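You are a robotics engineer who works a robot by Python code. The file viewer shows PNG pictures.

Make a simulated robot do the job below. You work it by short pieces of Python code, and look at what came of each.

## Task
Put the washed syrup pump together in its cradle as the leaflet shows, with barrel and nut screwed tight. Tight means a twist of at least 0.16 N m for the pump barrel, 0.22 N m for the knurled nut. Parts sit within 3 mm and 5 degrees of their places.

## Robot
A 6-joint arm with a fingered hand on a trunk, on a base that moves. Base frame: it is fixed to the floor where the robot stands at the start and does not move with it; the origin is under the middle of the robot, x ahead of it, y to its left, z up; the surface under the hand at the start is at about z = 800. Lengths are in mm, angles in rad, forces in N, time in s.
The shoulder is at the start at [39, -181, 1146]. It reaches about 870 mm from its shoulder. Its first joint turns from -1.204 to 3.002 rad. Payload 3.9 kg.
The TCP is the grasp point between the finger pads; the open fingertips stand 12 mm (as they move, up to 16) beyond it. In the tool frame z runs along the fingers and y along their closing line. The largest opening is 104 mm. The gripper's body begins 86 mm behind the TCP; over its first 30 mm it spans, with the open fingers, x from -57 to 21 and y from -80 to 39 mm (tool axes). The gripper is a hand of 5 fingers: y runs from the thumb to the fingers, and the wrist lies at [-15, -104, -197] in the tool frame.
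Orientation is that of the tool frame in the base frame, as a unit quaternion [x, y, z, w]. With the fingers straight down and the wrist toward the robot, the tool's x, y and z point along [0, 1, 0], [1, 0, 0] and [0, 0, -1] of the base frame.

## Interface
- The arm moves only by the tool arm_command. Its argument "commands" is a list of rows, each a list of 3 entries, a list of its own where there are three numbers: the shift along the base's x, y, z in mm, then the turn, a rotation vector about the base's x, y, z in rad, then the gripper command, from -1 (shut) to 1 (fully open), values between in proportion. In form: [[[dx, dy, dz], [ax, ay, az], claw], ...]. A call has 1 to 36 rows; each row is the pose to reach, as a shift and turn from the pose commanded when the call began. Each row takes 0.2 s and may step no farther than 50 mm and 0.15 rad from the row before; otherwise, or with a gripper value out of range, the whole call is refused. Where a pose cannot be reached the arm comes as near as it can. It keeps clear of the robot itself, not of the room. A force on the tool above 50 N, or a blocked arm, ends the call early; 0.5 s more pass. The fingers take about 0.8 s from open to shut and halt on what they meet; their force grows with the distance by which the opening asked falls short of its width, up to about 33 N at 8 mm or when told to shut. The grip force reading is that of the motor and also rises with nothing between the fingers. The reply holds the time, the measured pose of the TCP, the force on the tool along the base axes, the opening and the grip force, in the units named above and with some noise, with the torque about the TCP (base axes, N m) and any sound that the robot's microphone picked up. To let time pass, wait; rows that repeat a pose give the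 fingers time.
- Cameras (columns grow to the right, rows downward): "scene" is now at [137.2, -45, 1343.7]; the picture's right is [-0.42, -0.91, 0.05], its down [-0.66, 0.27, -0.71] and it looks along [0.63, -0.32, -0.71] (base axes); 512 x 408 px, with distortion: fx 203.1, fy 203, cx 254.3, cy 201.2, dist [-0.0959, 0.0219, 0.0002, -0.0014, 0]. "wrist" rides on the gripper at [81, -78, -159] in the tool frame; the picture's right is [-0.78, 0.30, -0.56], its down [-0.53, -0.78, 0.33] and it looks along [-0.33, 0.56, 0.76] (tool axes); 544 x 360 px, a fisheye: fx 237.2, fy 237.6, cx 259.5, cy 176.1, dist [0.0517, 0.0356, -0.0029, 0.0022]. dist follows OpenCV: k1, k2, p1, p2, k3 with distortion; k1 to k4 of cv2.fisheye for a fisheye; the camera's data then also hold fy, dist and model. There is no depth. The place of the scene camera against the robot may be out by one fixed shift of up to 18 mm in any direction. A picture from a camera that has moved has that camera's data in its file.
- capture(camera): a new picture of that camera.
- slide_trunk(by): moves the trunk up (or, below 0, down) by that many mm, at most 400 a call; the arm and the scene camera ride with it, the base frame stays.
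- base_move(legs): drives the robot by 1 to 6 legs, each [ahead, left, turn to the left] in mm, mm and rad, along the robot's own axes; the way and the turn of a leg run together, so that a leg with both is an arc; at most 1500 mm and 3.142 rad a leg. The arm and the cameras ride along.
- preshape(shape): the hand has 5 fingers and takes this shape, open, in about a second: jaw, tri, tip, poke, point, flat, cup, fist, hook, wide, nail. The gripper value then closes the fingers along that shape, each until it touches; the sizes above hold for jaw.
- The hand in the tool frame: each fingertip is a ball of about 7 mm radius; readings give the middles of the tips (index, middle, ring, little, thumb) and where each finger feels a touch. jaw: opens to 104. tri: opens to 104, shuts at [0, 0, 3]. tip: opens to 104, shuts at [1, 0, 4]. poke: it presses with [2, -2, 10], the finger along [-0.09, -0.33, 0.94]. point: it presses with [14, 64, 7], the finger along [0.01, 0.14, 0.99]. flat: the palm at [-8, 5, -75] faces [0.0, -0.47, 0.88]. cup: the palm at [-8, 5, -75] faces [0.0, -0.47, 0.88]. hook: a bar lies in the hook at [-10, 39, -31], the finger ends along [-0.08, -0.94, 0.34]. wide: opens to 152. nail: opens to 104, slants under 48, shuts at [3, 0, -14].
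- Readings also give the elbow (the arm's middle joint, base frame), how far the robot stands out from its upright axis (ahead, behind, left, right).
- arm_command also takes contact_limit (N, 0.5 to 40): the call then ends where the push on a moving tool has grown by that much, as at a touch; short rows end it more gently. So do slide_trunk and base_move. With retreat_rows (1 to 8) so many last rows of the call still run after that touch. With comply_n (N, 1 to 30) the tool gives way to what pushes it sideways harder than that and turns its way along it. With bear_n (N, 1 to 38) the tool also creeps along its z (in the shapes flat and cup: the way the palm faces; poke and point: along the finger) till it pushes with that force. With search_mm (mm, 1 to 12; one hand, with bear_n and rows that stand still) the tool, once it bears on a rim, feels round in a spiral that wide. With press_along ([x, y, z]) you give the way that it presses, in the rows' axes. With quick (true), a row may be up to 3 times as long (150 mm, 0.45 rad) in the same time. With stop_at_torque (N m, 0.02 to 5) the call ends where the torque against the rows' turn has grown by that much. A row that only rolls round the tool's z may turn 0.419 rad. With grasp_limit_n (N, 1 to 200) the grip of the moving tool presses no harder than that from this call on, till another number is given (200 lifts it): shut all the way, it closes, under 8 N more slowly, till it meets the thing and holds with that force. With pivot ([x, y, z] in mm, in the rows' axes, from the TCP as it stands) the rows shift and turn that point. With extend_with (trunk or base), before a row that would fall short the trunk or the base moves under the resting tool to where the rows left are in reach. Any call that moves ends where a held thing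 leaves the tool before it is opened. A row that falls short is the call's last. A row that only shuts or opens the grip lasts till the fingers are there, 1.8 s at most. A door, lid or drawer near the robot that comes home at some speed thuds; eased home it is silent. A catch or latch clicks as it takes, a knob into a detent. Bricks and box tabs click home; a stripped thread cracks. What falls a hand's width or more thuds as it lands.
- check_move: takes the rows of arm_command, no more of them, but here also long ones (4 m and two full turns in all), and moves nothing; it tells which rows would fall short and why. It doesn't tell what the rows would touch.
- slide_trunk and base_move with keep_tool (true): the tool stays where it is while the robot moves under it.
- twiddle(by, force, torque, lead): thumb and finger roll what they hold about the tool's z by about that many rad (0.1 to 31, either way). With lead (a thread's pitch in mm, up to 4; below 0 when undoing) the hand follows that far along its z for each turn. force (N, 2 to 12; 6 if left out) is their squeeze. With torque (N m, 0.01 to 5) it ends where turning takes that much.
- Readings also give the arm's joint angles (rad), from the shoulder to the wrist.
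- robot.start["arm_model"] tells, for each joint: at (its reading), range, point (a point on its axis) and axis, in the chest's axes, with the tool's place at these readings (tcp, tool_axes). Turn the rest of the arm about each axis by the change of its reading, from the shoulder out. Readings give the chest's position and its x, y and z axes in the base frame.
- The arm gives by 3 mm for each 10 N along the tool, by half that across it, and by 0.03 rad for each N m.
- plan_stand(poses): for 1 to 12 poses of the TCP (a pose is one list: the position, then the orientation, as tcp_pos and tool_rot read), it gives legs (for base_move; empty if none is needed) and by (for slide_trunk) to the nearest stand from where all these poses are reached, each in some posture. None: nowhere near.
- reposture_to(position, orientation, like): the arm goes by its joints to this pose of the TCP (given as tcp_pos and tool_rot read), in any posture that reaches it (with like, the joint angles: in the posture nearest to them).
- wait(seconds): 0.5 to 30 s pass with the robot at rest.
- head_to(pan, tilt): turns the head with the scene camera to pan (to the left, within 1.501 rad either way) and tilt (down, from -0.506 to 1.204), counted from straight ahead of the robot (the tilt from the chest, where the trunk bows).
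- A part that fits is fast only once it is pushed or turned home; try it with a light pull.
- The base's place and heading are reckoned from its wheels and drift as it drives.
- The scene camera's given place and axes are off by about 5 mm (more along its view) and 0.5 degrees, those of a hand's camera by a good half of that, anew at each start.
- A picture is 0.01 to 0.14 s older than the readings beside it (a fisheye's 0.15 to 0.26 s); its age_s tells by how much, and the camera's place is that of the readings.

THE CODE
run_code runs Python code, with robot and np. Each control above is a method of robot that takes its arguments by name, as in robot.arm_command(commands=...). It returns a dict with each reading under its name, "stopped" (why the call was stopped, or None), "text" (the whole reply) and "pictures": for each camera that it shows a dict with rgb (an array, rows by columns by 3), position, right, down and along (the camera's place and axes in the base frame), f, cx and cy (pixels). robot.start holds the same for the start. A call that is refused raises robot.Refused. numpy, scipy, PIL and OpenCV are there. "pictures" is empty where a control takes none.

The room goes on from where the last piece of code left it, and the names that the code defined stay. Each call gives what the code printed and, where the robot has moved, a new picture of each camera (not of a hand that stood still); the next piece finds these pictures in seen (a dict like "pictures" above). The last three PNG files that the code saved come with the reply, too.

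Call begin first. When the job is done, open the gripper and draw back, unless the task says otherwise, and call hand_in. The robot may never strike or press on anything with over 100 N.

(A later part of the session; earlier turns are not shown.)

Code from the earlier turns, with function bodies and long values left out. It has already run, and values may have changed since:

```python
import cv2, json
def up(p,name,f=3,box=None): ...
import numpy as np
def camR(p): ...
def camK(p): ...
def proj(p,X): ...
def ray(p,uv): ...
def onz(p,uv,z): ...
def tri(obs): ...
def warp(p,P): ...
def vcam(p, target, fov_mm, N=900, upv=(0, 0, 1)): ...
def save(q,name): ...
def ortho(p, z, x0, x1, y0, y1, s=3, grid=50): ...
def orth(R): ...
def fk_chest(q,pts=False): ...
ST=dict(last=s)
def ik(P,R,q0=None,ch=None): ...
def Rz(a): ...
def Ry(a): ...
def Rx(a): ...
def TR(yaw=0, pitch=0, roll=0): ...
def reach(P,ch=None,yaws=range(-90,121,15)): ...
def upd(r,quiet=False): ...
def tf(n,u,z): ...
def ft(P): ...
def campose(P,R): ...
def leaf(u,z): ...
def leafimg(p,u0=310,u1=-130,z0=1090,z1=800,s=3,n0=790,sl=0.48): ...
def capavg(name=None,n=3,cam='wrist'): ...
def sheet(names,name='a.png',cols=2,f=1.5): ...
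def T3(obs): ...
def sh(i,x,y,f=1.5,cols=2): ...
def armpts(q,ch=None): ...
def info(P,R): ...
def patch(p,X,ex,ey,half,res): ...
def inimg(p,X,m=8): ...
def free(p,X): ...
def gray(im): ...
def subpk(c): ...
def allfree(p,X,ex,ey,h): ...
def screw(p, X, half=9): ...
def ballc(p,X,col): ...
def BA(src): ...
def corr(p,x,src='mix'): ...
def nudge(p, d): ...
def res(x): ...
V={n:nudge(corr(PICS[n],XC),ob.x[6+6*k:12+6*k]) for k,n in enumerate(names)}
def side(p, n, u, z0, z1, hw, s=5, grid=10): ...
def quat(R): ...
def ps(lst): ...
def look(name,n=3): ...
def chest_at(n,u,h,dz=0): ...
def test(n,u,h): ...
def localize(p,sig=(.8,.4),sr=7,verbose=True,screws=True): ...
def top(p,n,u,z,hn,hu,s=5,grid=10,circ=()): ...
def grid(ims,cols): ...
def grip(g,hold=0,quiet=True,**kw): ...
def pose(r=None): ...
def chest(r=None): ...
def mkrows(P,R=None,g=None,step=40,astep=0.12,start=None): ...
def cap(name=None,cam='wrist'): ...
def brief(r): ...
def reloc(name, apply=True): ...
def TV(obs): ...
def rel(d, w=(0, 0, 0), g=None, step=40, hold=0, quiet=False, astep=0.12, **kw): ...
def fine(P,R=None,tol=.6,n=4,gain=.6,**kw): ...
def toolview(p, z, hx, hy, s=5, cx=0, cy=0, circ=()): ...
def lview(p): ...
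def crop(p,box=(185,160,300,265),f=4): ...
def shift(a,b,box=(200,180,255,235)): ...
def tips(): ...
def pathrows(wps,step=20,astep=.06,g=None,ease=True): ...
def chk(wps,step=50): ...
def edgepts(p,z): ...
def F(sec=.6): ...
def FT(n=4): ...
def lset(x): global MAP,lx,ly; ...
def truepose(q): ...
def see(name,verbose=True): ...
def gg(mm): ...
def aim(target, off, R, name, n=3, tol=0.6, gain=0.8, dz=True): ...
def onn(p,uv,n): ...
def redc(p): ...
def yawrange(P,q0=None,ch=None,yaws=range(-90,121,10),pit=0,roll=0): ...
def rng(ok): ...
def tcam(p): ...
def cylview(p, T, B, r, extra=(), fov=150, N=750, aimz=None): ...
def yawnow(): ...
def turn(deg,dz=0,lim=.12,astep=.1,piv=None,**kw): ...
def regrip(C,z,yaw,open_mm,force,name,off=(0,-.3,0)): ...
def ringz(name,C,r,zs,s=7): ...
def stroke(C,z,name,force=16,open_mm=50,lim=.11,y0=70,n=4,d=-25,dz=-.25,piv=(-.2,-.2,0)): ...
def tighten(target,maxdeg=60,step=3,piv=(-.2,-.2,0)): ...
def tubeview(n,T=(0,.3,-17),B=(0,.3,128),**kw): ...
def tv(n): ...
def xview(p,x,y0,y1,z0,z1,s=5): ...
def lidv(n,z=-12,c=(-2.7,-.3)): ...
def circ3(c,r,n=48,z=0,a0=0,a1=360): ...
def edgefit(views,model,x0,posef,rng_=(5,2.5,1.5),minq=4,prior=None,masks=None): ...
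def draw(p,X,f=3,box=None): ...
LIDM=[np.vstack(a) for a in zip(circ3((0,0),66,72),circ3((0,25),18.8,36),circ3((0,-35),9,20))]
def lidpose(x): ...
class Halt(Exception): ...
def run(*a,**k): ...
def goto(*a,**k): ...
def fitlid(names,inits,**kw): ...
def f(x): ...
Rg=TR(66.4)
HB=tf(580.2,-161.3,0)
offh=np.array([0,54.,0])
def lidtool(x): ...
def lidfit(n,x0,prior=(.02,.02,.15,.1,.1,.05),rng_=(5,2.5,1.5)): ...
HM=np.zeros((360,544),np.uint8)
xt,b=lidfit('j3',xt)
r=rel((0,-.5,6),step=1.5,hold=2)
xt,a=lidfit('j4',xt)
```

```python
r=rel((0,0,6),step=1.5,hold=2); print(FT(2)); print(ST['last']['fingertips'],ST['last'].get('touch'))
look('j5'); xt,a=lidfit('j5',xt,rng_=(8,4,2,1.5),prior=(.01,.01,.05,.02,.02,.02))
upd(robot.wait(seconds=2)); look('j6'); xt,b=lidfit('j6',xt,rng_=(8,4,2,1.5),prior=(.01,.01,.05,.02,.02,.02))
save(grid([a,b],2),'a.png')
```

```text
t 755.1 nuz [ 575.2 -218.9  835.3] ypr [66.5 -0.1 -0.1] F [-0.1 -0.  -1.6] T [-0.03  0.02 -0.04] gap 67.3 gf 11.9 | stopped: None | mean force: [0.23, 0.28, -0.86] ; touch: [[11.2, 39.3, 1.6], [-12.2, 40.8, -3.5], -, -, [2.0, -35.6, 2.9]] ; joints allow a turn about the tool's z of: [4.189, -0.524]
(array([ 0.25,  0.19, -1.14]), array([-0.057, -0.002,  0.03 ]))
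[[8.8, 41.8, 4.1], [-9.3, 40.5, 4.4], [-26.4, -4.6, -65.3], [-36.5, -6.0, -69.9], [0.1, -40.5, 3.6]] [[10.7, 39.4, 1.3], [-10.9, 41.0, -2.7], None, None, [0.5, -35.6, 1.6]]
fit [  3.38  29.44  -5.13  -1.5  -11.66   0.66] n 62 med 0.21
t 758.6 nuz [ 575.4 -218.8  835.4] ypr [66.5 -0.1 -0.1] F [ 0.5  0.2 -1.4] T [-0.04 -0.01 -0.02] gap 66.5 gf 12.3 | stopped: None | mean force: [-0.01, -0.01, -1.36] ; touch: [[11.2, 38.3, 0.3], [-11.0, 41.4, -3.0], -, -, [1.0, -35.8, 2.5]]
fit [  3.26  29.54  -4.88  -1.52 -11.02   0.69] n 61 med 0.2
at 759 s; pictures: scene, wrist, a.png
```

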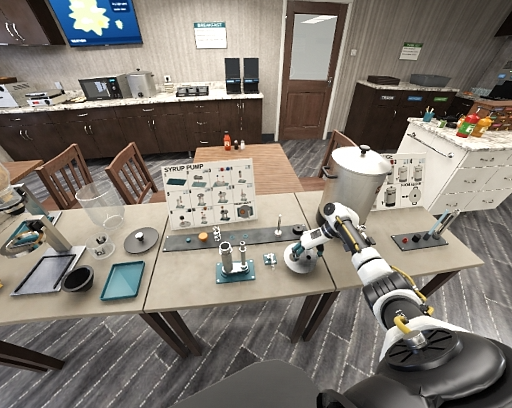

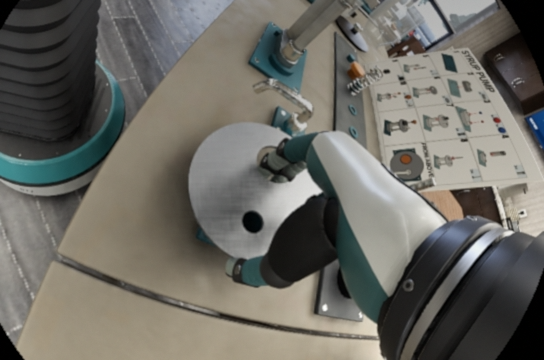

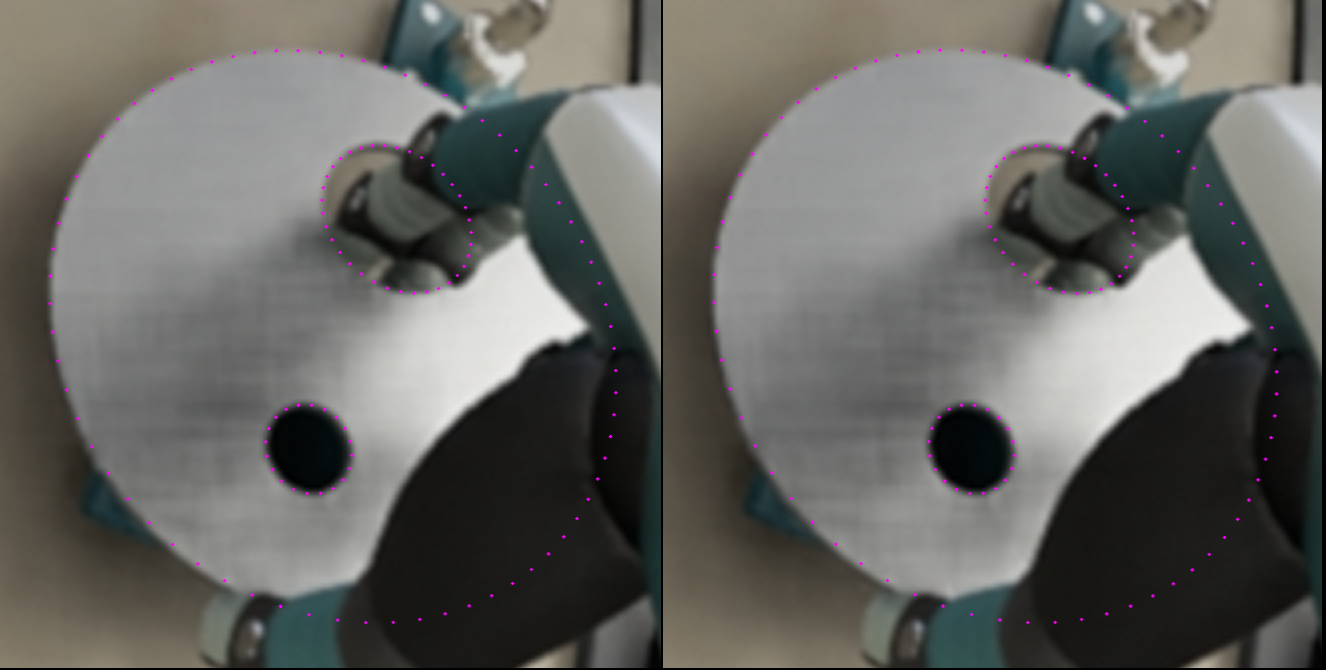

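```python
t_in,R_in=lidtool(xt)
Rlev=TR(66.4)@R_in.T
P0=pose()[0]
r=run([(P0+[0,0,8],Rlev)],step=4,astep=.04)
r=upd(robot.arm_command(commands=[[[0,0,z],[0,0,0],ST['g']] for z in (6,12,6,0,6,12,6,0,0)]))
look('j7'); xt,a=lidfit('j7',xt,rng_=(8,4,2,1.5),prior=(.01,.01,.05,.02,.02,.02)); print(ST['last']['fingertips'],ST['last'].get('touch'))
t_in,R_in=lidtool(xt); save(a,'a.png')
for th in (0,8,12):
    Rt=TR(71.3,th)@R_in.T; offS=t_in+R_in@[0,-35,3]
    Pt=tf(566,37.7,985)-Rt@offS
    print(th,chk([(P0+[0,0,80],Rlev),(tf(575,-190,1005),Rlev),(Pt+[0,0,20],Rt),(Pt-[0,0,20],Rt)]),info(Pt,Rt))
```

```text
t 760.9 nuz [ 576.9 -216.8  844.3] ypr [67.  -1.5 10.9] F [-0.2 -0.2 -1. ] T [-0.03  0.02 -0.01] gap 65.8 gf 12.3 | stopped: None | touch: [[10.4, 39.5, 1.2], [-11.9, 41.1, -3.3], -, -, [1.7, -36.4, 0.3]] ; joints allow a turn about the tool's z of: [3.665, -0.175]
t 763.7 nuz [ 575.9 -217.6  843.7] ypr [67.  -1.5 10.9] F [ 0.3  0.3 -1.4] T [-0.05  0.02 -0.02] gap 67.4 gf 11.6 | stopped: None | touch: [[10.7, 37.7, 1.2], [-11.1, 41.4, -2.9], -, -, [0.7, -36.4, 2.3]] ; joints allow a turn about the tool's z of: [3.665, -0.175]
fit [  3.14  29.56  -4.89  -2.39 -11.05   0.35] n 61 med 0.19
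[[8.8, 41.8, 4.1], [-9.3, 40.5, 4.4], [-26.4, -4.6, -65.3], [-36.5, -6.0, -69.9], [-0.3, -41.1, 3.0]] [[11.0, 37.6, 1.5], [-10.6, 41.2, -3.3], None, None, [0.5, -35.6, 2.5]]
0 would fall short: row 9 (row 9: joint 5 at its end (1 is at the shoulder); short by 36.0 mm and 0.017 rad; another posture of the arm reaches the last pose; with extend_with the robot looks for a place from which the rows are in reach) (array([ 0.632,  0.182,  0.   ,  1.509,  0.877, -2.002, -0.856]), np.float64(0.0), 'elbow', array([ 325.,  -88., 1074.]), 'wrist', array([ 621.,  -54., 1179.]))
8 every row is in reach (array([ 0.593,  0.265,  0.   ,  1.523,  1.074, -1.906, -0.852]), np.float64(0.0), 'elbow', array([ 321., -117., 1071.]), 'wrist', array([ 620.,  -80., 1164.]))
12 every row is in reach (array([ 0.574,  0.303,  0.   ,  1.52 ,  1.167, -1.855, -0.863]), np.float64(0.0), 'elbow', array([ 318., -131., 1070.]), 'wrist', array([ 620.,  -92., 1156.]))
at 764 s; pictures: scene, wrist, a.png
```

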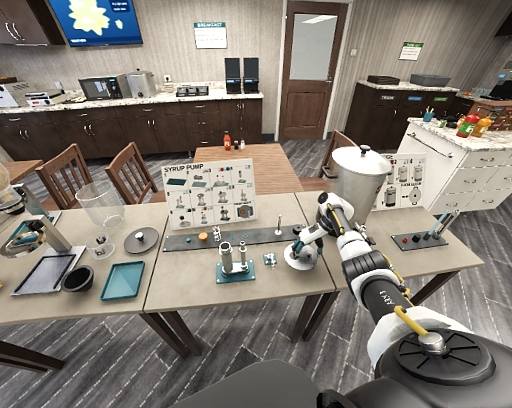

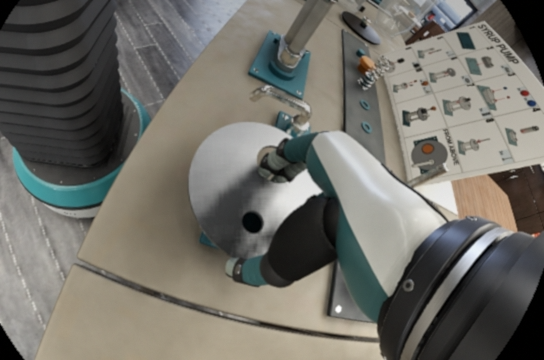

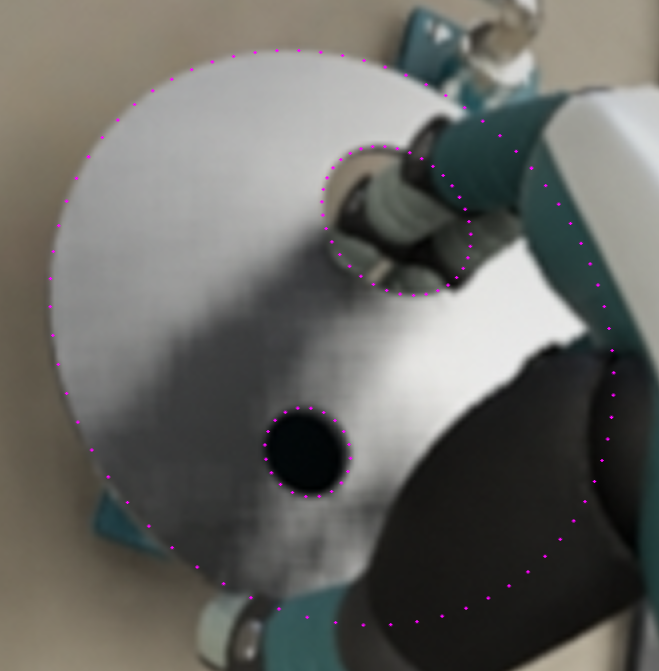

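```python
import inspect
print(ST)
print(pose())
```

```text
{'last': {'stopped': None, 'text': 'clock: 764.2\ntcp_pos: [484.2, -378.7, 844.0]\ntool_rot: [0.198, 0.975, 0.006, -0.096]\ncontact_force: [0.8, 0.6, -0.5]\nmean force: [-0.27, -0.39, -1.04]\ntorque: [-0.04, 0.01, -0.03]\nfinger_gap: 67.2\ngripper_force: 11.8\nshape: tri\nfingertips: [[8.8, 41.8, 4.1], [-9.3, 40.5, 4.4], [-26.4, -4.6, -65.3], [-36.5, -6.0, -69.9], [-0.3, -41.1, 3.0]]\ntouch: [[11.0, 37.6, 1.5], [-10.6, 41.2, -3.3], -, -, [0.5, -35.6, 2.5]]\njoint angles: [0.588, 0.627, 0.0, 0.848, 1.133, -1.695, -1.475]\nelbow: [242.5, -309.8, 1115.2]\ntrunk travel left (down, up): [-423.0, 34.0]\nrobot x, y, heading: [54.1, 60.3, -0.001]\nstands out: [509.0, 326.0, 288.0, 612.0]\nchest position: [29.6, 58.3, 1319.6]\nchest axes: [[1.0, 0.0022, -0.0051], [-0.0022, 1.0, 0.0039], [0.0051, -0.0038, 1.0]]\nhead pan, tilt: [-0.433, 0.682]', 'clock': 764.2, 'tcp_pos': [484.2, -378.7, 844.0], 'tool_rot': [0.198, 0.975, 0.006, -0.096], 'contact_force': [0.8, 0.6, -0.5], 'mean force': [-0.27, -0.39, -1.04], 'torque': [-0.04, 0.01, -0.03], 'finger_gap': 67.2, 'gripper_force': 11.8, 'shape': 'tri', 'fingertips': [[8.8, 41.8, 4.1], [-9.3, 40.5, 4.4], [-26.4, -4.6, -65.3], [-36.5, -6.0, -69.9], [-0.3, -41.1, 3.0]], 'touch': [[11.0, 37.6, 1.5], [-10.6, 41.2, -3.3], None, None, [0.5, -35.6, 2.5]], 'joint angles': [0.588, 0.627, 0.0, 0.848, 1.133, -1.695, -1.475], 'elbow': [242.5, -309.8, 1115.2], 'trunk travel left (down, up)': [-423.0, 34.0], 'robot x, y, heading': [54.1, 60.3, -0.001], 'stands out': [509.0, 326.0, 288.0, 612.0], 'chest position': [29.6, 58.3, 1319.6], 'chest axes': [[1.0, 0.0022, -0.0051], [-0.0022, 1.0, 0.0039], [0.0051, -0.0038, 1.0]], 'head pan, tilt': [-0.433, 0.682], 'pictures': {}}, 'g': 0.2, 'oR': array([[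 1.   ,  0.003,  0.   ],
       [-0.003,  1.   ,  0.   ],
       [ 0.   ,  0.   ,  1.   ]]), 'ot': array([ 1.095, -0.738,  0.   ])}
(array([ 484.213, -380.818,  844.   ]), array([[-0.902,  0.39 , -0.185],
       [ 0.388,  0.92 ,  0.05 ],
       [ 0.19 , -0.026, -0.981]]))
at 764 s; pictures: none, as the robot has not moved
```

```python
print(P0, ft(P0))
r=run([(P0+[0,0,30],pose()[1]),(P0+[0,0,80],Rlev)],step=12,astep=.04)
tips()
P,R=see('L1')
x,im=lidfit('L1',xt); print(np.round(x,2))
save(im,'a.png') if False else None
import PIL.Image as I
```

```text
[ 483.01  -381.715  835.4  ] [ 575.439 -218.804  835.4  ]
t 766.4 nuz [ 574.  -218.4  915.7] ypr [67.7 -1.6 11. ] F [-0.8 -1.1 -0.8] T [-0.04 -0.02  0.01] gap 66.0 gf 11.6 | stopped: None | touch: [[11.5, 38.6, 0.4], [-10.8, 41.2, -4.2], -, -, [0.6, -35.3, 1.4]] ; joints allow a turn about the tool's z of: [2.967, -0.349]
   tips [ 8.8 41.8  4.1] [-9.3 40.5  4.4] [  0.8 -41.    3.3] gap 66.0 gf 11.6
loc: leaflet 120 screws 2 shift(n,u,z) [-0.8  1.8 -0.1] rot deg [-0.07  0.01 -0.08] rms 0.09
  seen tcp [ 573.9 -217.1  915.8] ypr [67.71 -1.61 10.98] minus reading [-0.1  1.4  0.3]
fit [  3.23  29.62  -5.26  -2.37 -12.32   0.7 ] n 57 med 0.18
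[  3.23  29.62  -5.26  -2.37 -12.32   0.7 ]
at 767 s; pictures: scene, wrist
```

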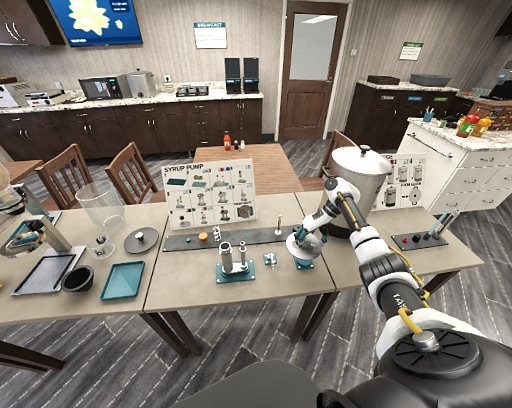

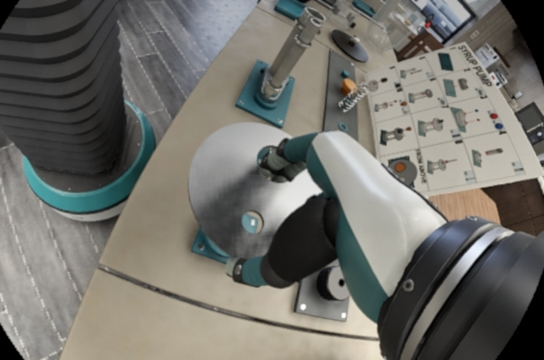

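```python
xt=x.copy(); t_in,R_in=lidtool(xt)
th=10
Rt=TR(71.3,th)@R_in.T
offS=t_in+R_in@np.array([0,-35,3.]); offB=t_in+R_in@np.array([0,25,3.])
Pt=tf(566,37.7,985)-Rt@offS
print(ft(Pt), ft(Pt+Rt@offB), ft(Pt+Rt@offS))
for k,f in zip('imt',(0,1,4)): print(k,ft(Pt+Rt@np.array(ST['last']['fingertips'][f])).round(1))
Rlev=TR(68)@R_in.T
wps=[(tf(575,-200,1005),Rlev),(tf(572,-100,1015),Rlev),(Pt+[0,0,22],Rt)]
r=run(wps,step=14,astep=.04)
tips()
P,R=see('L2')
x,im=lidfit('L2',xt); print(np.round(x,2)); save(im,'a.png')
```

```text
[568.775  43.063 984.301] [567.237  96.776 995.419] [566.   37.7 985. ]
i [559.3  84.8 987.7]
m [576.9  84.  983.5]
t [568.6   2.6 976. ]
t 772.9 nuz [ 569.9   43.3 1006.8] ypr [72.1  7.4 12.1] F [-0.7 -0.1 -1.5] T [-0.06  0.02  0.04] gap 67.5 gf 12.6 | stopped: None | touch: [[11.3, 37.2, 1.7], [-10.9, 40.9, -4.0], -, -, [0.6, -35.8, 0.4]] ; joints allow a turn about the tool's z of: [2.094, -0.175]
   tips [ 7.1 41.2  3.7] [-9.1 39.6  4.8] [ -0.4 -41.2   2.8] gap 67.5 gf 12.6
loc: leaflet 11 screws 2 shift(n,u,z) [-0.7  0.9 -0.3] rot deg [0.01 0.13 0.09] rms 0.07
  seen tcp [ 568.2   43.7 1006.7] ypr [72.23  7.5  12.25] minus reading [-1.7  0.9 -0.1]
fit [  3.27  28.81  -4.62  -3.2  -13.78   0.57] n 62 med 0.24
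[  3.27  28.81  -4.62  -3.2  -13.78   0.57]
at 773 s; pictures: scene, wrist, a.png
```

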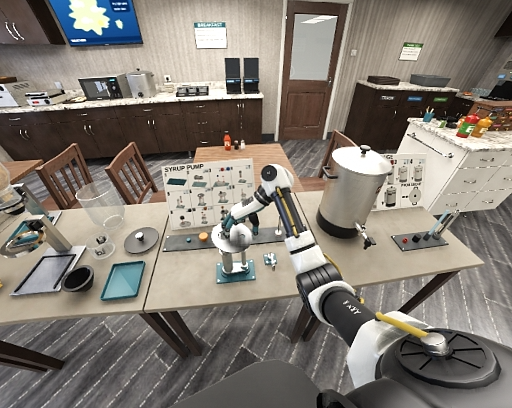

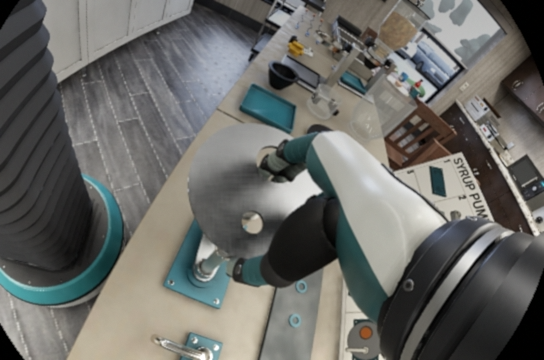

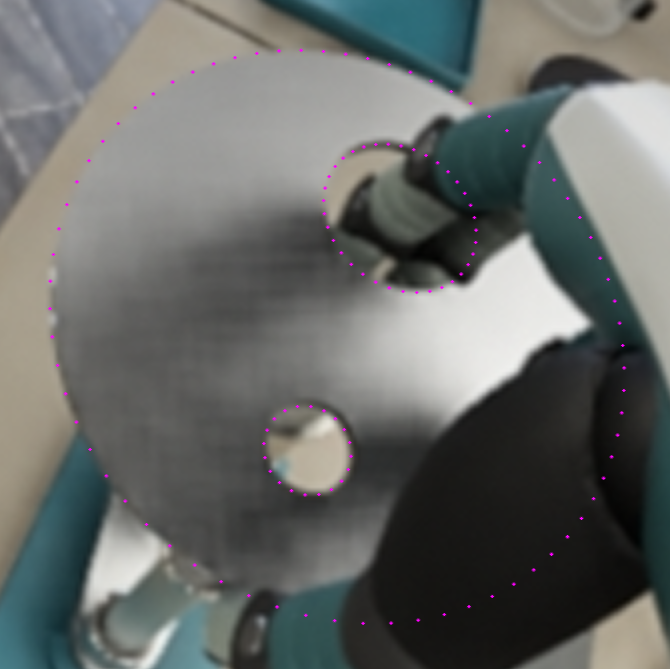

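```python
xt=x.copy(); t_in,R_in=lidtool(xt)
th=11
Rt=TR(71.3,th)@R_in.T
offS=t_in+R_in@np.array([0,-35,3.]); offB=t_in+R_in@np.array([0,25,3.])
Pt=tf(566,37.7,983)-Rt@offS
print(ft(Pt), ft(Pt+Rt@offB), ft(Pt+Rt@offS))
for k,f in zip('imt',(0,1,4)): print(k,ft(Pt+Rt@np.array(ST['last']['fingertips'][f])).round(1))
print(chk([(Pt,Rt),(Pt-[0,0,18],Rt)]))
r=run([(Pt+[0,0,3],Rt)],step=8,astep=.03)
P,R=aim(tf(566,37.7,983),offS,Rt,'L3',n=3)
x,im=lidfit('L3',xt); print(np.round(x,2))
t2,R2=lidtool(x)
print('small',ft(P+R@(t2+R2@[0,-35,3.])).round(1),'big',ft(P+R@(t2+R2@[0,25,3.])).round(1))
a=np.linspace(0,2*np.pi,30)
X=np.array([tf(566+8.25*np.cos(q),37.7+8.25*np.sin(q),975) for q in a]+[tf(567.3+18*np.cos(q),97.7+18*np.sin(q),965) for q in a])
save(im,'a.png'); save(draw(V['L3'],X,8),'b.png'); tips()
```

```text
[568.876  43.666 983.458] [567.233  96.585 994.449] [566.   37.7 983. ]
i [561.   84.7 987.2]
m [576.5  83.8 982.2]
t [568.7   3.2 975. ]
every row is in reach
t 774.7 nuz [567.5  42.7 988.2] ypr [72.6  8.  13.5] F [ 0.5 -0.9 -1.3] T [-0.03 -0.01  0.01] gap 67.5 gf 12.1 | stopped: None | touch: [[10.6, 38.2, 1.1], [-10.5, 41.5, -3.6], -, -, [0.6, -36.2, 0.9]] ; joints allow a turn about the tool's z of: [2.094, -0.175]
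  aim err [ 2.5 -0.3 -3.8] rot [-0.11 -0.13 -0.11] seen-reading [-1.2  1.1 -0.8]
  aim err [ 0.1  0.5 -0.3] rot [-0.16 -0.04 -0.13] seen-reading [-0.6  0.5 -0.5]
fit [  3.3   28.5   -4.93  -3.04 -13.7    0.92] n 56 med 0.19
[  3.3   28.5   -4.93  -3.04 -13.7    0.92]
small [565.7  36.8 983.6] big [567.1  95.7 995.1]
   tips [ 7.1 41.2  3.7] [-9.1 39.6  4.8] [ -0.4 -41.2   2.8] gap 67.5 gf 11.9
at 776 s; pictures: scene, wrist, a.png, b.png
```

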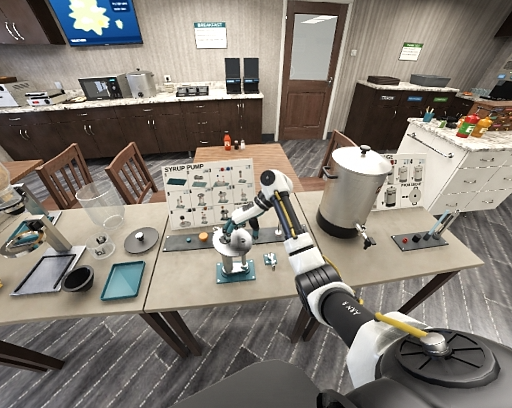

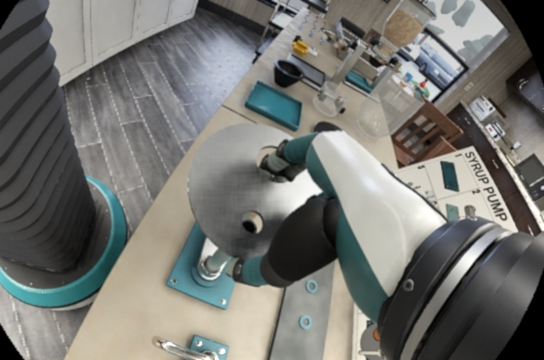

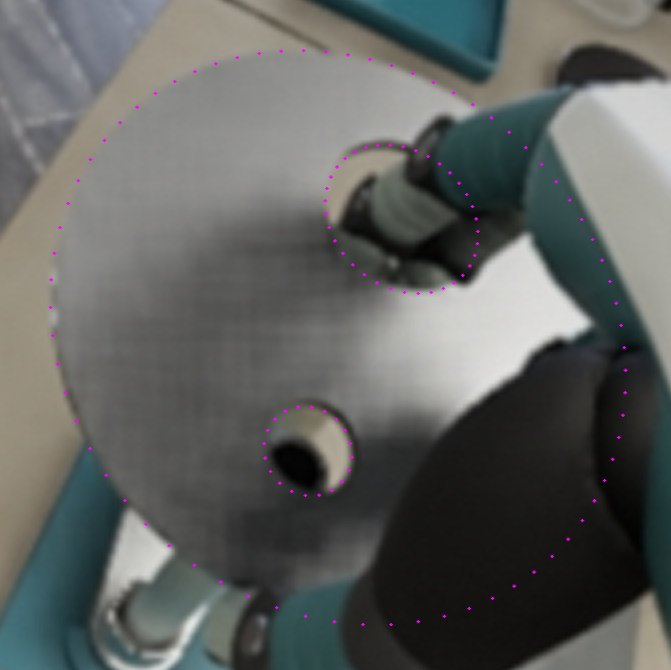

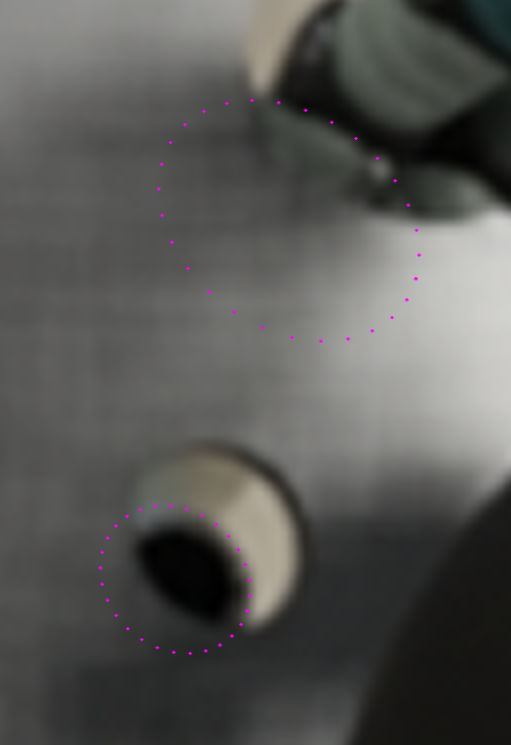

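```python
r=rel((0.2,0.7,-4),hold=1)
r=rel((0,0,-12),step=1,contact_limit=2.5)
print(FT(2)); tips()
P,R=see('L4')
x,im=lidfit('L4',xt); print(np.round(x,2))
t2,R2=lidtool(x)
print('small',ft(P+R@(t2+R2@[0,-35,3.])).round(1),'big',ft(P+R@(t2+R2@[0,25,3.])).round(1))
for k,f in zip('imt',(0,1,4)): print(k,ft(P+R@np.array(ST['last']['fingertips'][f])).round(1))
save(im,'a.png'); save(draw(V['L4'],X,8),'b.png')
```

```text
t 776.7 nuz [569.4  44.1 979.2] ypr [72.6  8.  13.7] F [-0.  -0.6 -0.6] T [-0.03 -0.02 -0.01] gap 67.5 gf 11.6 | stopped: None | touch: [[10.9, 38.6, 1.7], [-11.6, 40.9, -4.4], -, -, [1.1, -36.3, 1.2]] ; joints allow a turn about the tool's z of: [2.094, -0.175]
t 779.0 nuz [570.5  45.  974.5] ypr [72.6  8.1 13.4] F [ 0.5 -1.2  1. ] T [ 0.06 -0.   -0.02] gap 64.7 gf 12.0 | stopped: stopped in row 9: the force on the tool changed by as much as was asked; the commanded pose now lies on the row's line, as far along as the tool got | touch: [[11.5, 37.5, 0.1], [-11.4, 40.1, 1.7], -, -, [1.2, -35.6, -3.0]] ; joints allow a turn about the tool's z of: [2.094, -0.175] ; stopped in row 9: the force on the tool changed by as much as was asked; the commanded pose now lies on the row's line, as far along as the tool got
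(array([-0.1 , -0.03, -0.48]), array([-0.047,  0.001,  0.   ]))
   tips [ 9.7 42.5  3.8] [-9.3 39.6  4.6] [  0.4 -38.1   2.9] gap 64.8 gf 11.4
loc: leaflet 20 screws 2 shift(n,u,z) [-1.1  0.6 -0.4] rot deg [-0.05  0.13  0.08] rms 0.09
  seen tcp [568.5  45.3 973.8] ypr [72.78  8.03 13.62] minus reading [-1.8  0.5 -0.6]
fit [  5.6   29.82  -8.7    6.4  -17.93   2.78] n 42 med 0.35
[  5.6   29.82  -8.7    6.4  -17.93   2.78]
small [564.5  38.6 983.4] big [565.6  98.6 985.5]
i [558.5  85.1 977.8]
m [575.9  85.  972.1]
t [567.6  10.3 966. ]
at 781 s; pictures: scene, wrist, a.png, b.png
```

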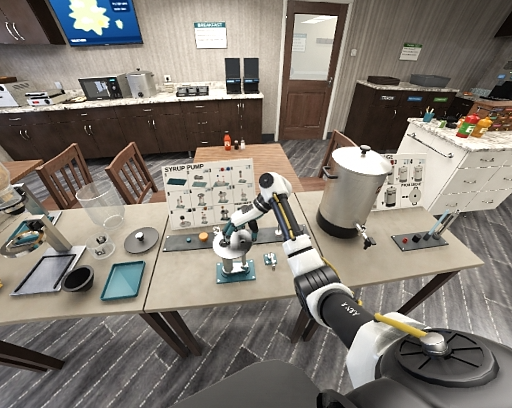

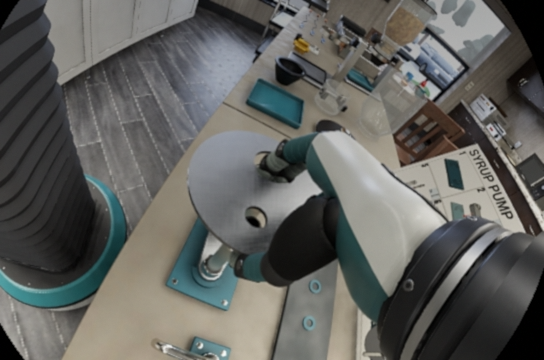

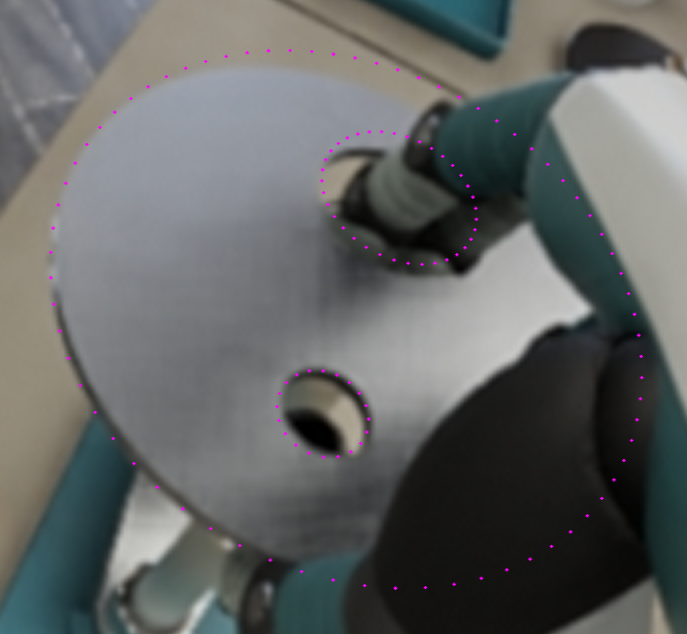

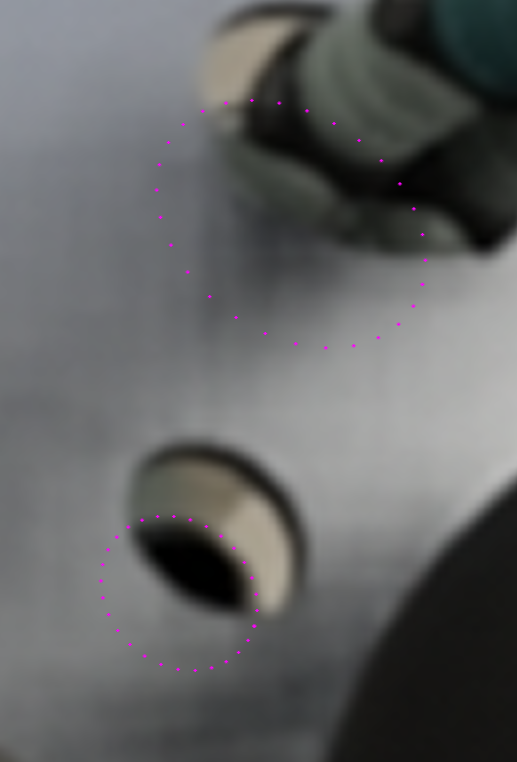

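```python
print(len(LIDM), LIDM[0].shape, np.unique(LIDM[0][:,2]))
best=[]
for x0 in ([5.6,29.8,-4,12,-18,2.8],[5.6,29.8,-2,16,-14,2.8],[3,29,-4,14,-22,2]):
    x=x0
    for k in range(3):
        x,im=lidfit('L4',x,prior=(.01,.01,.02,.02,.02,.02),rng_=(7,4,2,1.5))
    best.append((x,im))
    t2,R2=lidtool(x)
    print('small',ft(P+R@(t2+R2@[0,-35,3.])).round(1),'big',ft(P+R@(t2+R2@[0,25,3.])).round(1),'normal',ft(R@R2[:,2]).round(2))
for i,n in enumerate('abc'): save(best[i][1],n+'.png')
```

```text
2 (128, 3) [0.]
fit [  5.23  28.28  -8.06  12.86 -14.53   4.91] n 59 med 0.21
fit [  5.05  28.47  -7.74  12.75 -14.34   4.99] n 58 med 0.21
fit [  5.23  28.29  -8.04  12.86 -14.54   4.95] n 59 med 0.16
small [564.2  36.9 986.4] big [565.9  96.7 981.8] normal [ 0.02 -0.08 -1.  ]
fit [  5.23  28.3   -7.98  12.84 -14.51   4.96] n 60 med 0.21
fit [  5.08  28.5   -7.67  12.68 -14.42   4.88] n 58 med 0.22
fit [  5.08  28.55  -7.63  12.67 -14.47   4.87] n 58 med 0.21
small [564.2  37.3 985.9] big [566.   97.1 981.5] normal [ 0.02 -0.07 -1.  ]
fit [  5.23  28.31  -8.    12.83 -14.55   4.95] n 60 med 0.19
fit [  5.09  28.53  -7.65  12.69 -14.42   4.88] n 58 med 0.21
fit [  5.09  28.5   -7.69  12.71 -14.4    4.91] n 58 med 0.21
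small [564.2  37.2 986. ] big [566.   97.  981.5] normal [ 0.02 -0.07 -1.  ]
at 781 s; pictures: a.png, b.png, c.png
```

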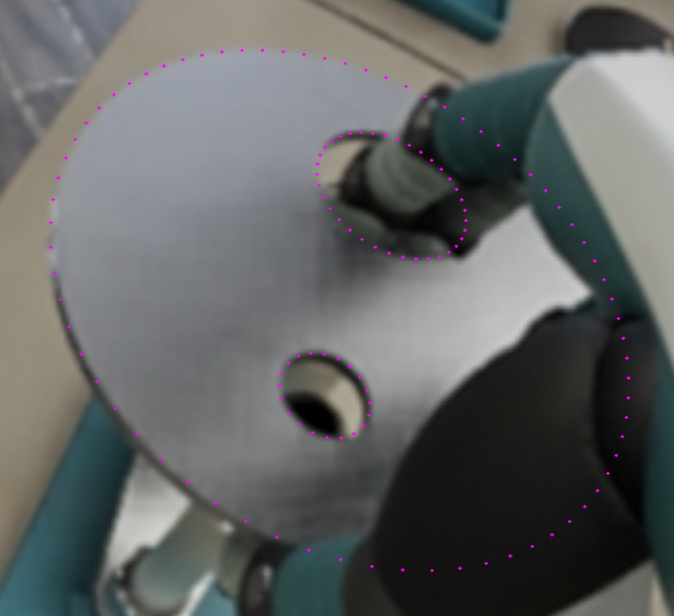

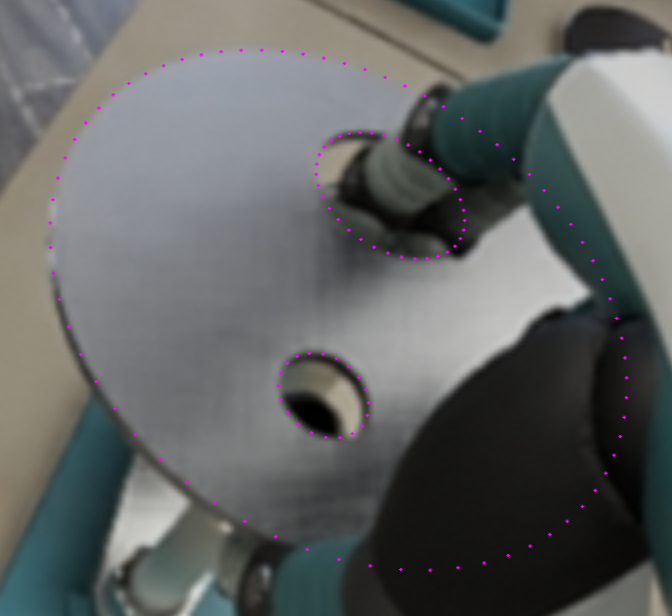

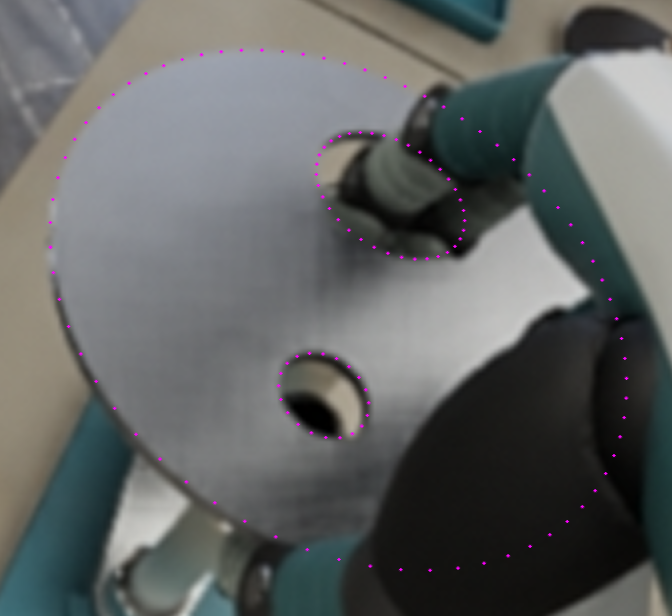

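```python
xt=x.copy()
def lidwhere(name,x0,rng_=(5,3,1.5),it=2):
    P,R=see(name)
    x=x0
    for k in range(it): x,im=lidfit(name,x,prior=(.01,.01,.02,.02,.02,.02),rng_=rng_)
    t2,R2=lidtool(x)
    print('small',ft(P+R@(t2+R2@[0,-35,3.])).round(1),'big',ft(P+R@(t2+R2@[0,25,3.])).round(1),'normal',ft(R@R2[:,2]).round(2))
    print('tips',[ft(P+R@np.array(ST['last']['fingertips'][f])).round(1).tolist() for f in (0,1,4)])
    save(im,'a.png'); save(draw(V[name],X,8),'b.png')
    return x
r=rel((1.3,0.3,0.8),hold=2)
x=lidwhere('L5',xt)
```

```text
t 781.8 nuz [571.4  44.  974.9] ypr [72.6  8.  13.5] F [ 0.1 -0.3 -0.8] T [-0.02 -0.02  0.01] gap 62.6 gf 0.2 | stopped: None | mean force: [0.34, -0.06, -1.41] ; touch: [[11.9, 35.7, 1.3], [-11.5, 38.7, -3.1], -, -, [1.0, -37.8, -17.8]] ; joints allow a turn about the tool's z of: [2.094, -0.175]
loc: leaflet 19 screws 2 shift(n,u,z) [-1.   1.3 -0.3] rot deg [-0.02  0.09  0.13] rms 0.07
  seen tcp [570.6  45.3 974.6] ypr [72.76  8.01 13.61] minus reading [-0.9  1.2 -0.2]
fit [  4.81  27.01  -6.36  12.22 -13.42   4.41] n 60 med 0.26
fit [  4.77  27.04  -6.32  12.19 -13.46   4.38] n 60 med 0.2
small [566.5  36.  984.9] big [567.9  95.8 980.9] normal [ 0.   -0.07 -1.  ]
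tips [[559.7, 84.4, 979.3], [578.9, 85.0, 974.2], [569.3, 5.9, 966.1]]
at 782 s; pictures: scene, wrist, a.png, b.png
```

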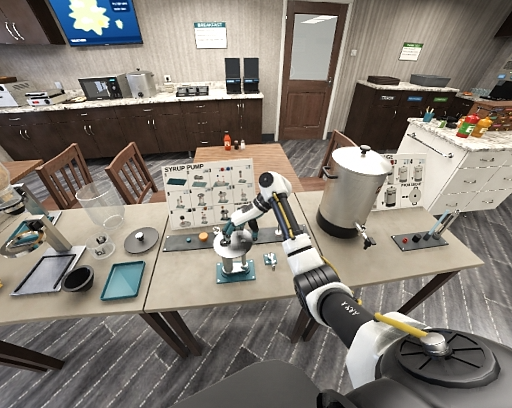

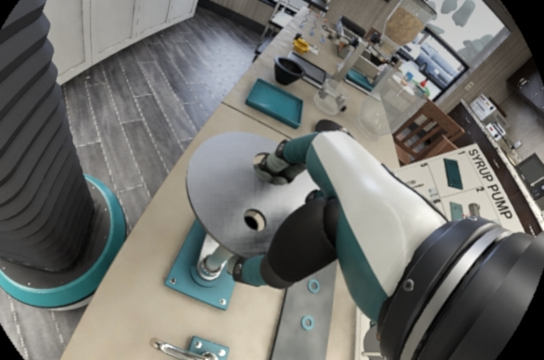

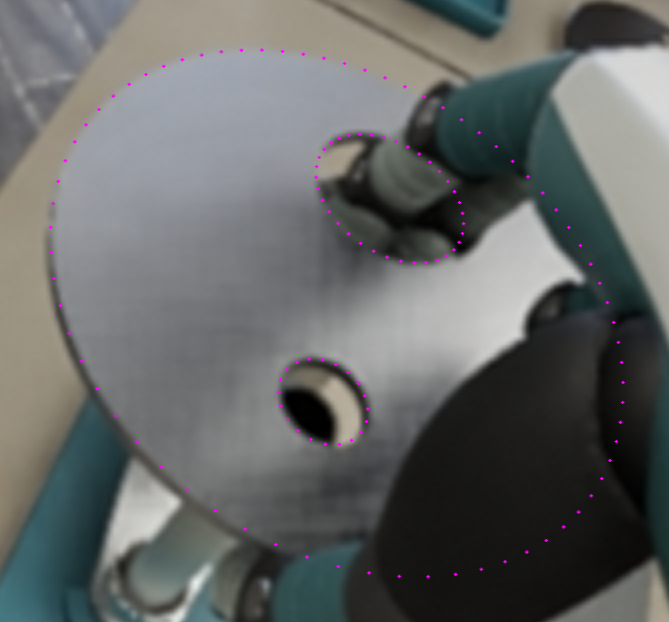

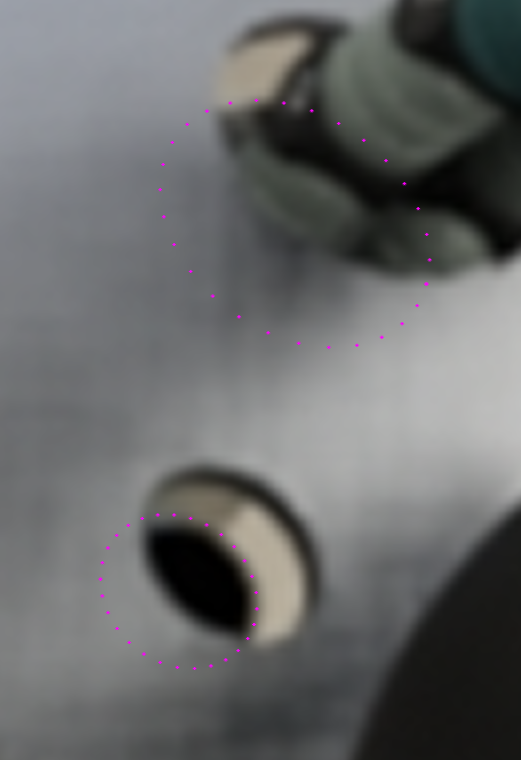

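```python
rows=[[[0,0,0],[0,0,0],0.28]]*3
r=upd(robot.arm_command(commands=rows),False); ST['g']=0.28
x=lidwhere('L6',x,rng_=(8,5,3,1.5),it=3)
```

```text
t 783.4 nuz [571.6  44.  975.3] ypr [72.7  8.1 13.6] F [-0.1 -1.2 -0.5] T [ 0.01 -0.03 -0.01] gap 65.8 gf 0.1 | stopped: None | mean force: [-0.02, 0.27, -0.6] ; joints allow a turn about the tool's z of: [2.094, -0.175]
loc: leaflet 19 screws 2 shift(n,u,z) [-1.1  1.4 -0.4] rot deg [-0.02  0.1   0.08] rms 0.09
  seen tcp [570.7  45.2 975. ] ypr [72.76  8.1  13.62] minus reading [-0.9  1.2 -0.3]
fit [  1.84  24.82  -7.55  10.92 -15.17  15.08] n 27 med 0.22
fit [ 0.18 18.75  2.32 22.05 -2.91 18.61] n 42 med 0.16
fit [-0.81 26.31 13.77 20.42 -4.32 11.93] n 53 med 0.24
small [563.5  38.7 970.5] big [570.6  96.7 956.6] normal [-0.15 -0.21 -0.97]
tips [[561.4, 85.3, 979.0], [578.8, 86.8, 974.9], [569.4, 3.5, 966.1]]
at 784 s; pictures: scene, wrist, a.png, b.png
```

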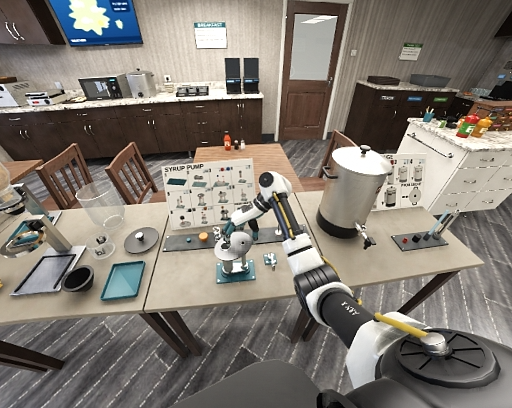

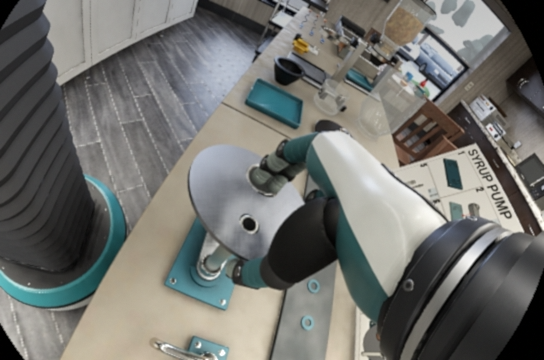

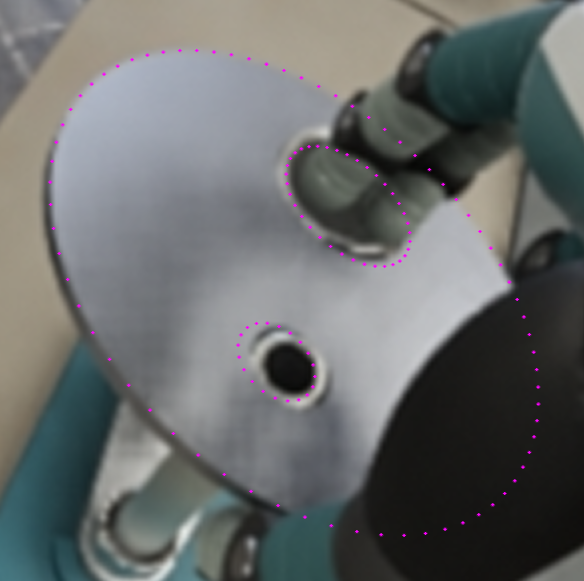

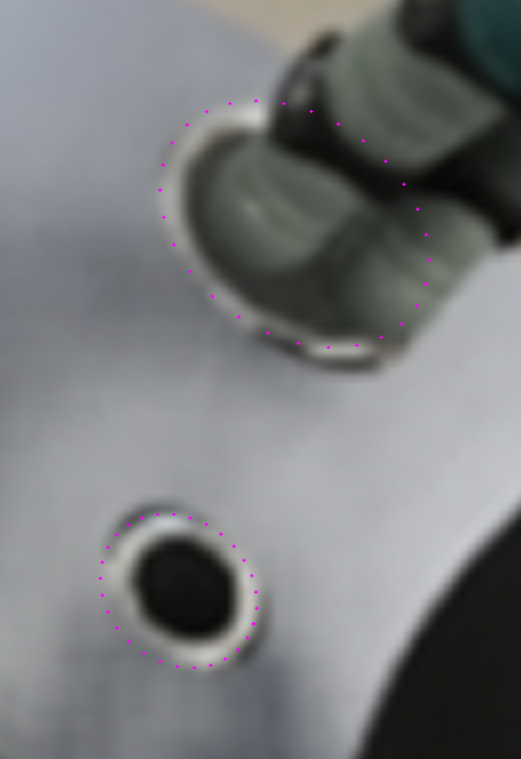

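```python
r=rel((0,-2,3),g=0.5,hold=2)
r=rel((0,0,25),g=0.5,step=8,hold=1)
P,R=see('L7')
save(draw(V['L7'],np.r_[X,[tf(500,70,950),tf(630,70,950),tf(566,0,950),tf(566,140,950)]],4),'a.png')
```

```text
t 785.1 nuz [571.9  43.5 978.1] ypr [72.7  8.1 13.6] F [ 0.1  0.8 -0.3] T [ 0.03 -0.03  0.  ] gap 76.4 gf 0.0 | stopped: None | mean force: [0.01, -0.17, -0.11] ; joints allow a turn about the tool's z of: [2.618, -0.175]
t 786.2 nuz [ 571.9   43.2 1002.5] ypr [72.7  8.1 13.4] F [-0.3 -0.2 -1.1] T [-0.01  0.03  0.02] gap 76.4 gf 0.0 | stopped: None | joints allow a turn about the tool's z of: [2.443, -0.175]
loc: leaflet 13 screws 2 shift(n,u,z) [-0.4  0.6 -0.5] rot deg [-0.03  0.15  0.11] rms 0.07
  seen tcp [ 571.7   42.9 1001.3] ypr [72.8  8.1 13.7] minus reading [-0.2 -0.2 -1. ]
at 787 s; pictures: scene, wrist, a.png
```

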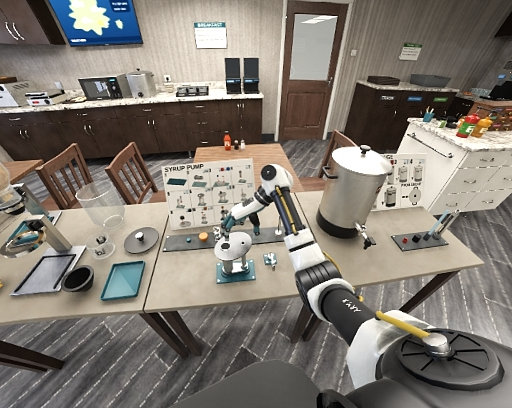

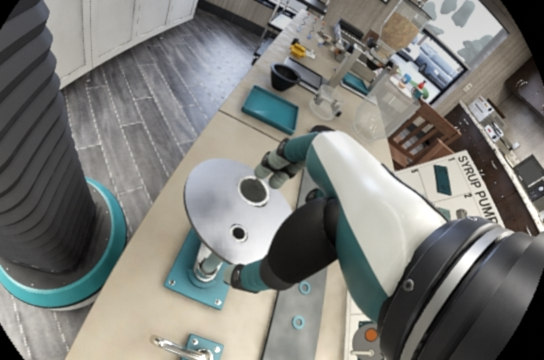

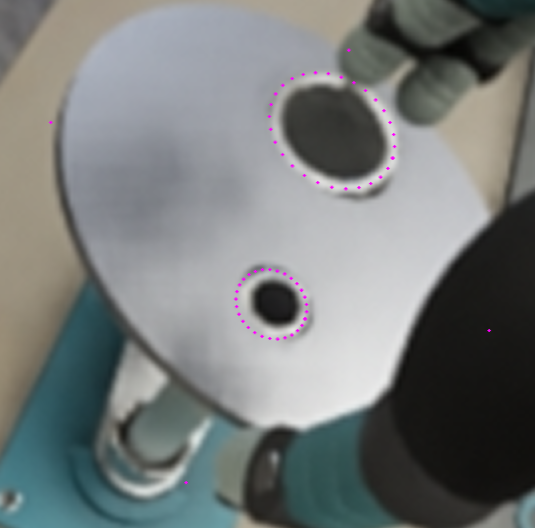

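```python
def lidw(names,x0,rng_=(6,4,2,1.5),it=2,rimonly=False,pr=.02):
    M=LIDM
    x=np.array(x0,float)
    for k in range(it):
        x=edgefit([V[n] for n in names],M,x,lidpose,rng_=rng_,prior=np.array([pr]*6),masks=[HM]*len(names))
    t,R_=lidpose(x)
    print('centre',ft(t).round(1),'small',ft(t+R_@[0,-35,0]).round(1),'big',ft(t+R_@[0,25,0]).round(1),'normal',ft(R_[:,2]).round(3))
    return x,draw(V[names[0]],M[0]@R_.T+t,4)
xw,im=lidw(['L7'],[566.5,72,967,-12,6,-1.5]); save(im,'a.png')
print(LIDM[0][[0,20,40,60,80,100,120]].round(1))
```

```text
fit [568.01  74.73 963.77 -11.85   8.24  -6.12] n 65 med 0.27
fit [568.    74.79 963.71 -11.78   8.21  -6.15] n 64 med 0.24
centre [568.   74.8 963.7] small [564.3  40.8 971.3] big [570.7  99.  958.3] normal [0.143 0.202 0.969]
[[ 66.    0.    0. ]
 [-11.5  65.    0. ]
 [-62.  -22.6   0. ]
 [ 33.  -57.2   0. ]
 [  3.3  43.5   0. ]
 [  3.3   6.5   0. ]
 [ -7.3 -40.3   0. ]]
at 787 s; pictures: a.png
```

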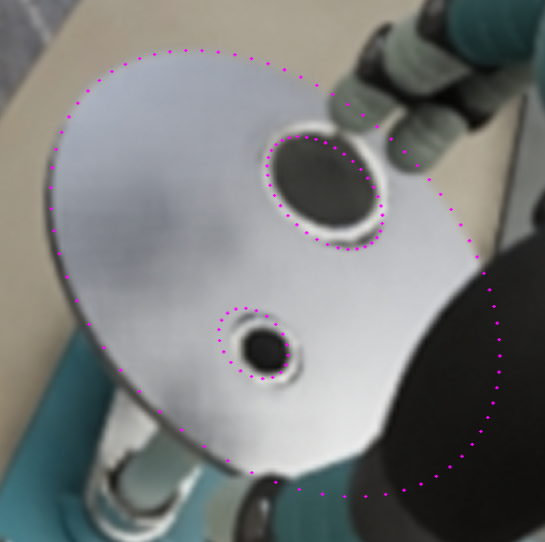

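```python
f=np.array(ST['last']['fingertips']); P,R=pose()
print([ft(P+R@f[k]).round(1).tolist() for k in (0,1,4)])
r=rel((0,0,6))
th_=ft(pose()[0]+pose()[1]@f[4]); d=np.array([546,24,0])-th_*[1,1,0]; print(d)
r=rel(d,step=15,hold=1)
r=rel((0,0,-30),step=2,contact_limit=3)
P,R=see('L8')
print([ft(P+R@f[k]).round(1).tolist() for k in (0,1,4)])
save(draw(V['L8'],np.r_[X,[tf(500,70,950),tf(630,70,950),tf(566,0,950),tf(566,140,950)]],4),'a.png')
```

```text
[[562.2, 88.7, 1006.6], [579.2, 89.3, 1002.8], [570.8, -3.0, 992.2]]
t 787.3 nuz [ 573.9   42.6 1007.3] ypr [72.7  8.1 13.6] F [ 0.1 -0.2  0.5] T [-0.01 -0.   -0.02] gap 76.4 gf 0.1 | stopped: None | joints allow a turn about the tool's z of: [2.443, -0.175]
[-26.81   27.534   0.   ]
t 788.2 nuz [ 546.    71.1 1009. ] ypr [72.6  8.  13.5] F [0.  0.3 0.4] T [-0.03  0.    0.04] gap 76.4 gf 0.1 | stopped: None | joints allow a turn about the tool's z of: [1.396, -0.175]
t 791.6 nuz [545.1  70.5 978.6] ypr [72.6  8.1 13.6] F [ 0.2 -0.3  0.4] T [-0.03  0.03 -0.01] gap 76.4 gf 0.1 | stopped: None | joints allow a turn about the tool's z of: [1.396, -0.175]
loc: leaflet 8 screws 2 shift(n,u,z) [-0.7  0.5 -0.3] rot deg [0.   0.11 0.04] rms 0.06
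  seen tcp [544.4  70.9 978.8] ypr [72.77  8.11 13.67] minus reading [-0.4  0.4  0.2]
[[534.7, 116.5, 983.2], [551.8, 117.2, 979.3], [543.4, 24.8, 968.7]]
at 792 s; pictures: scene, wrist, a.png
```

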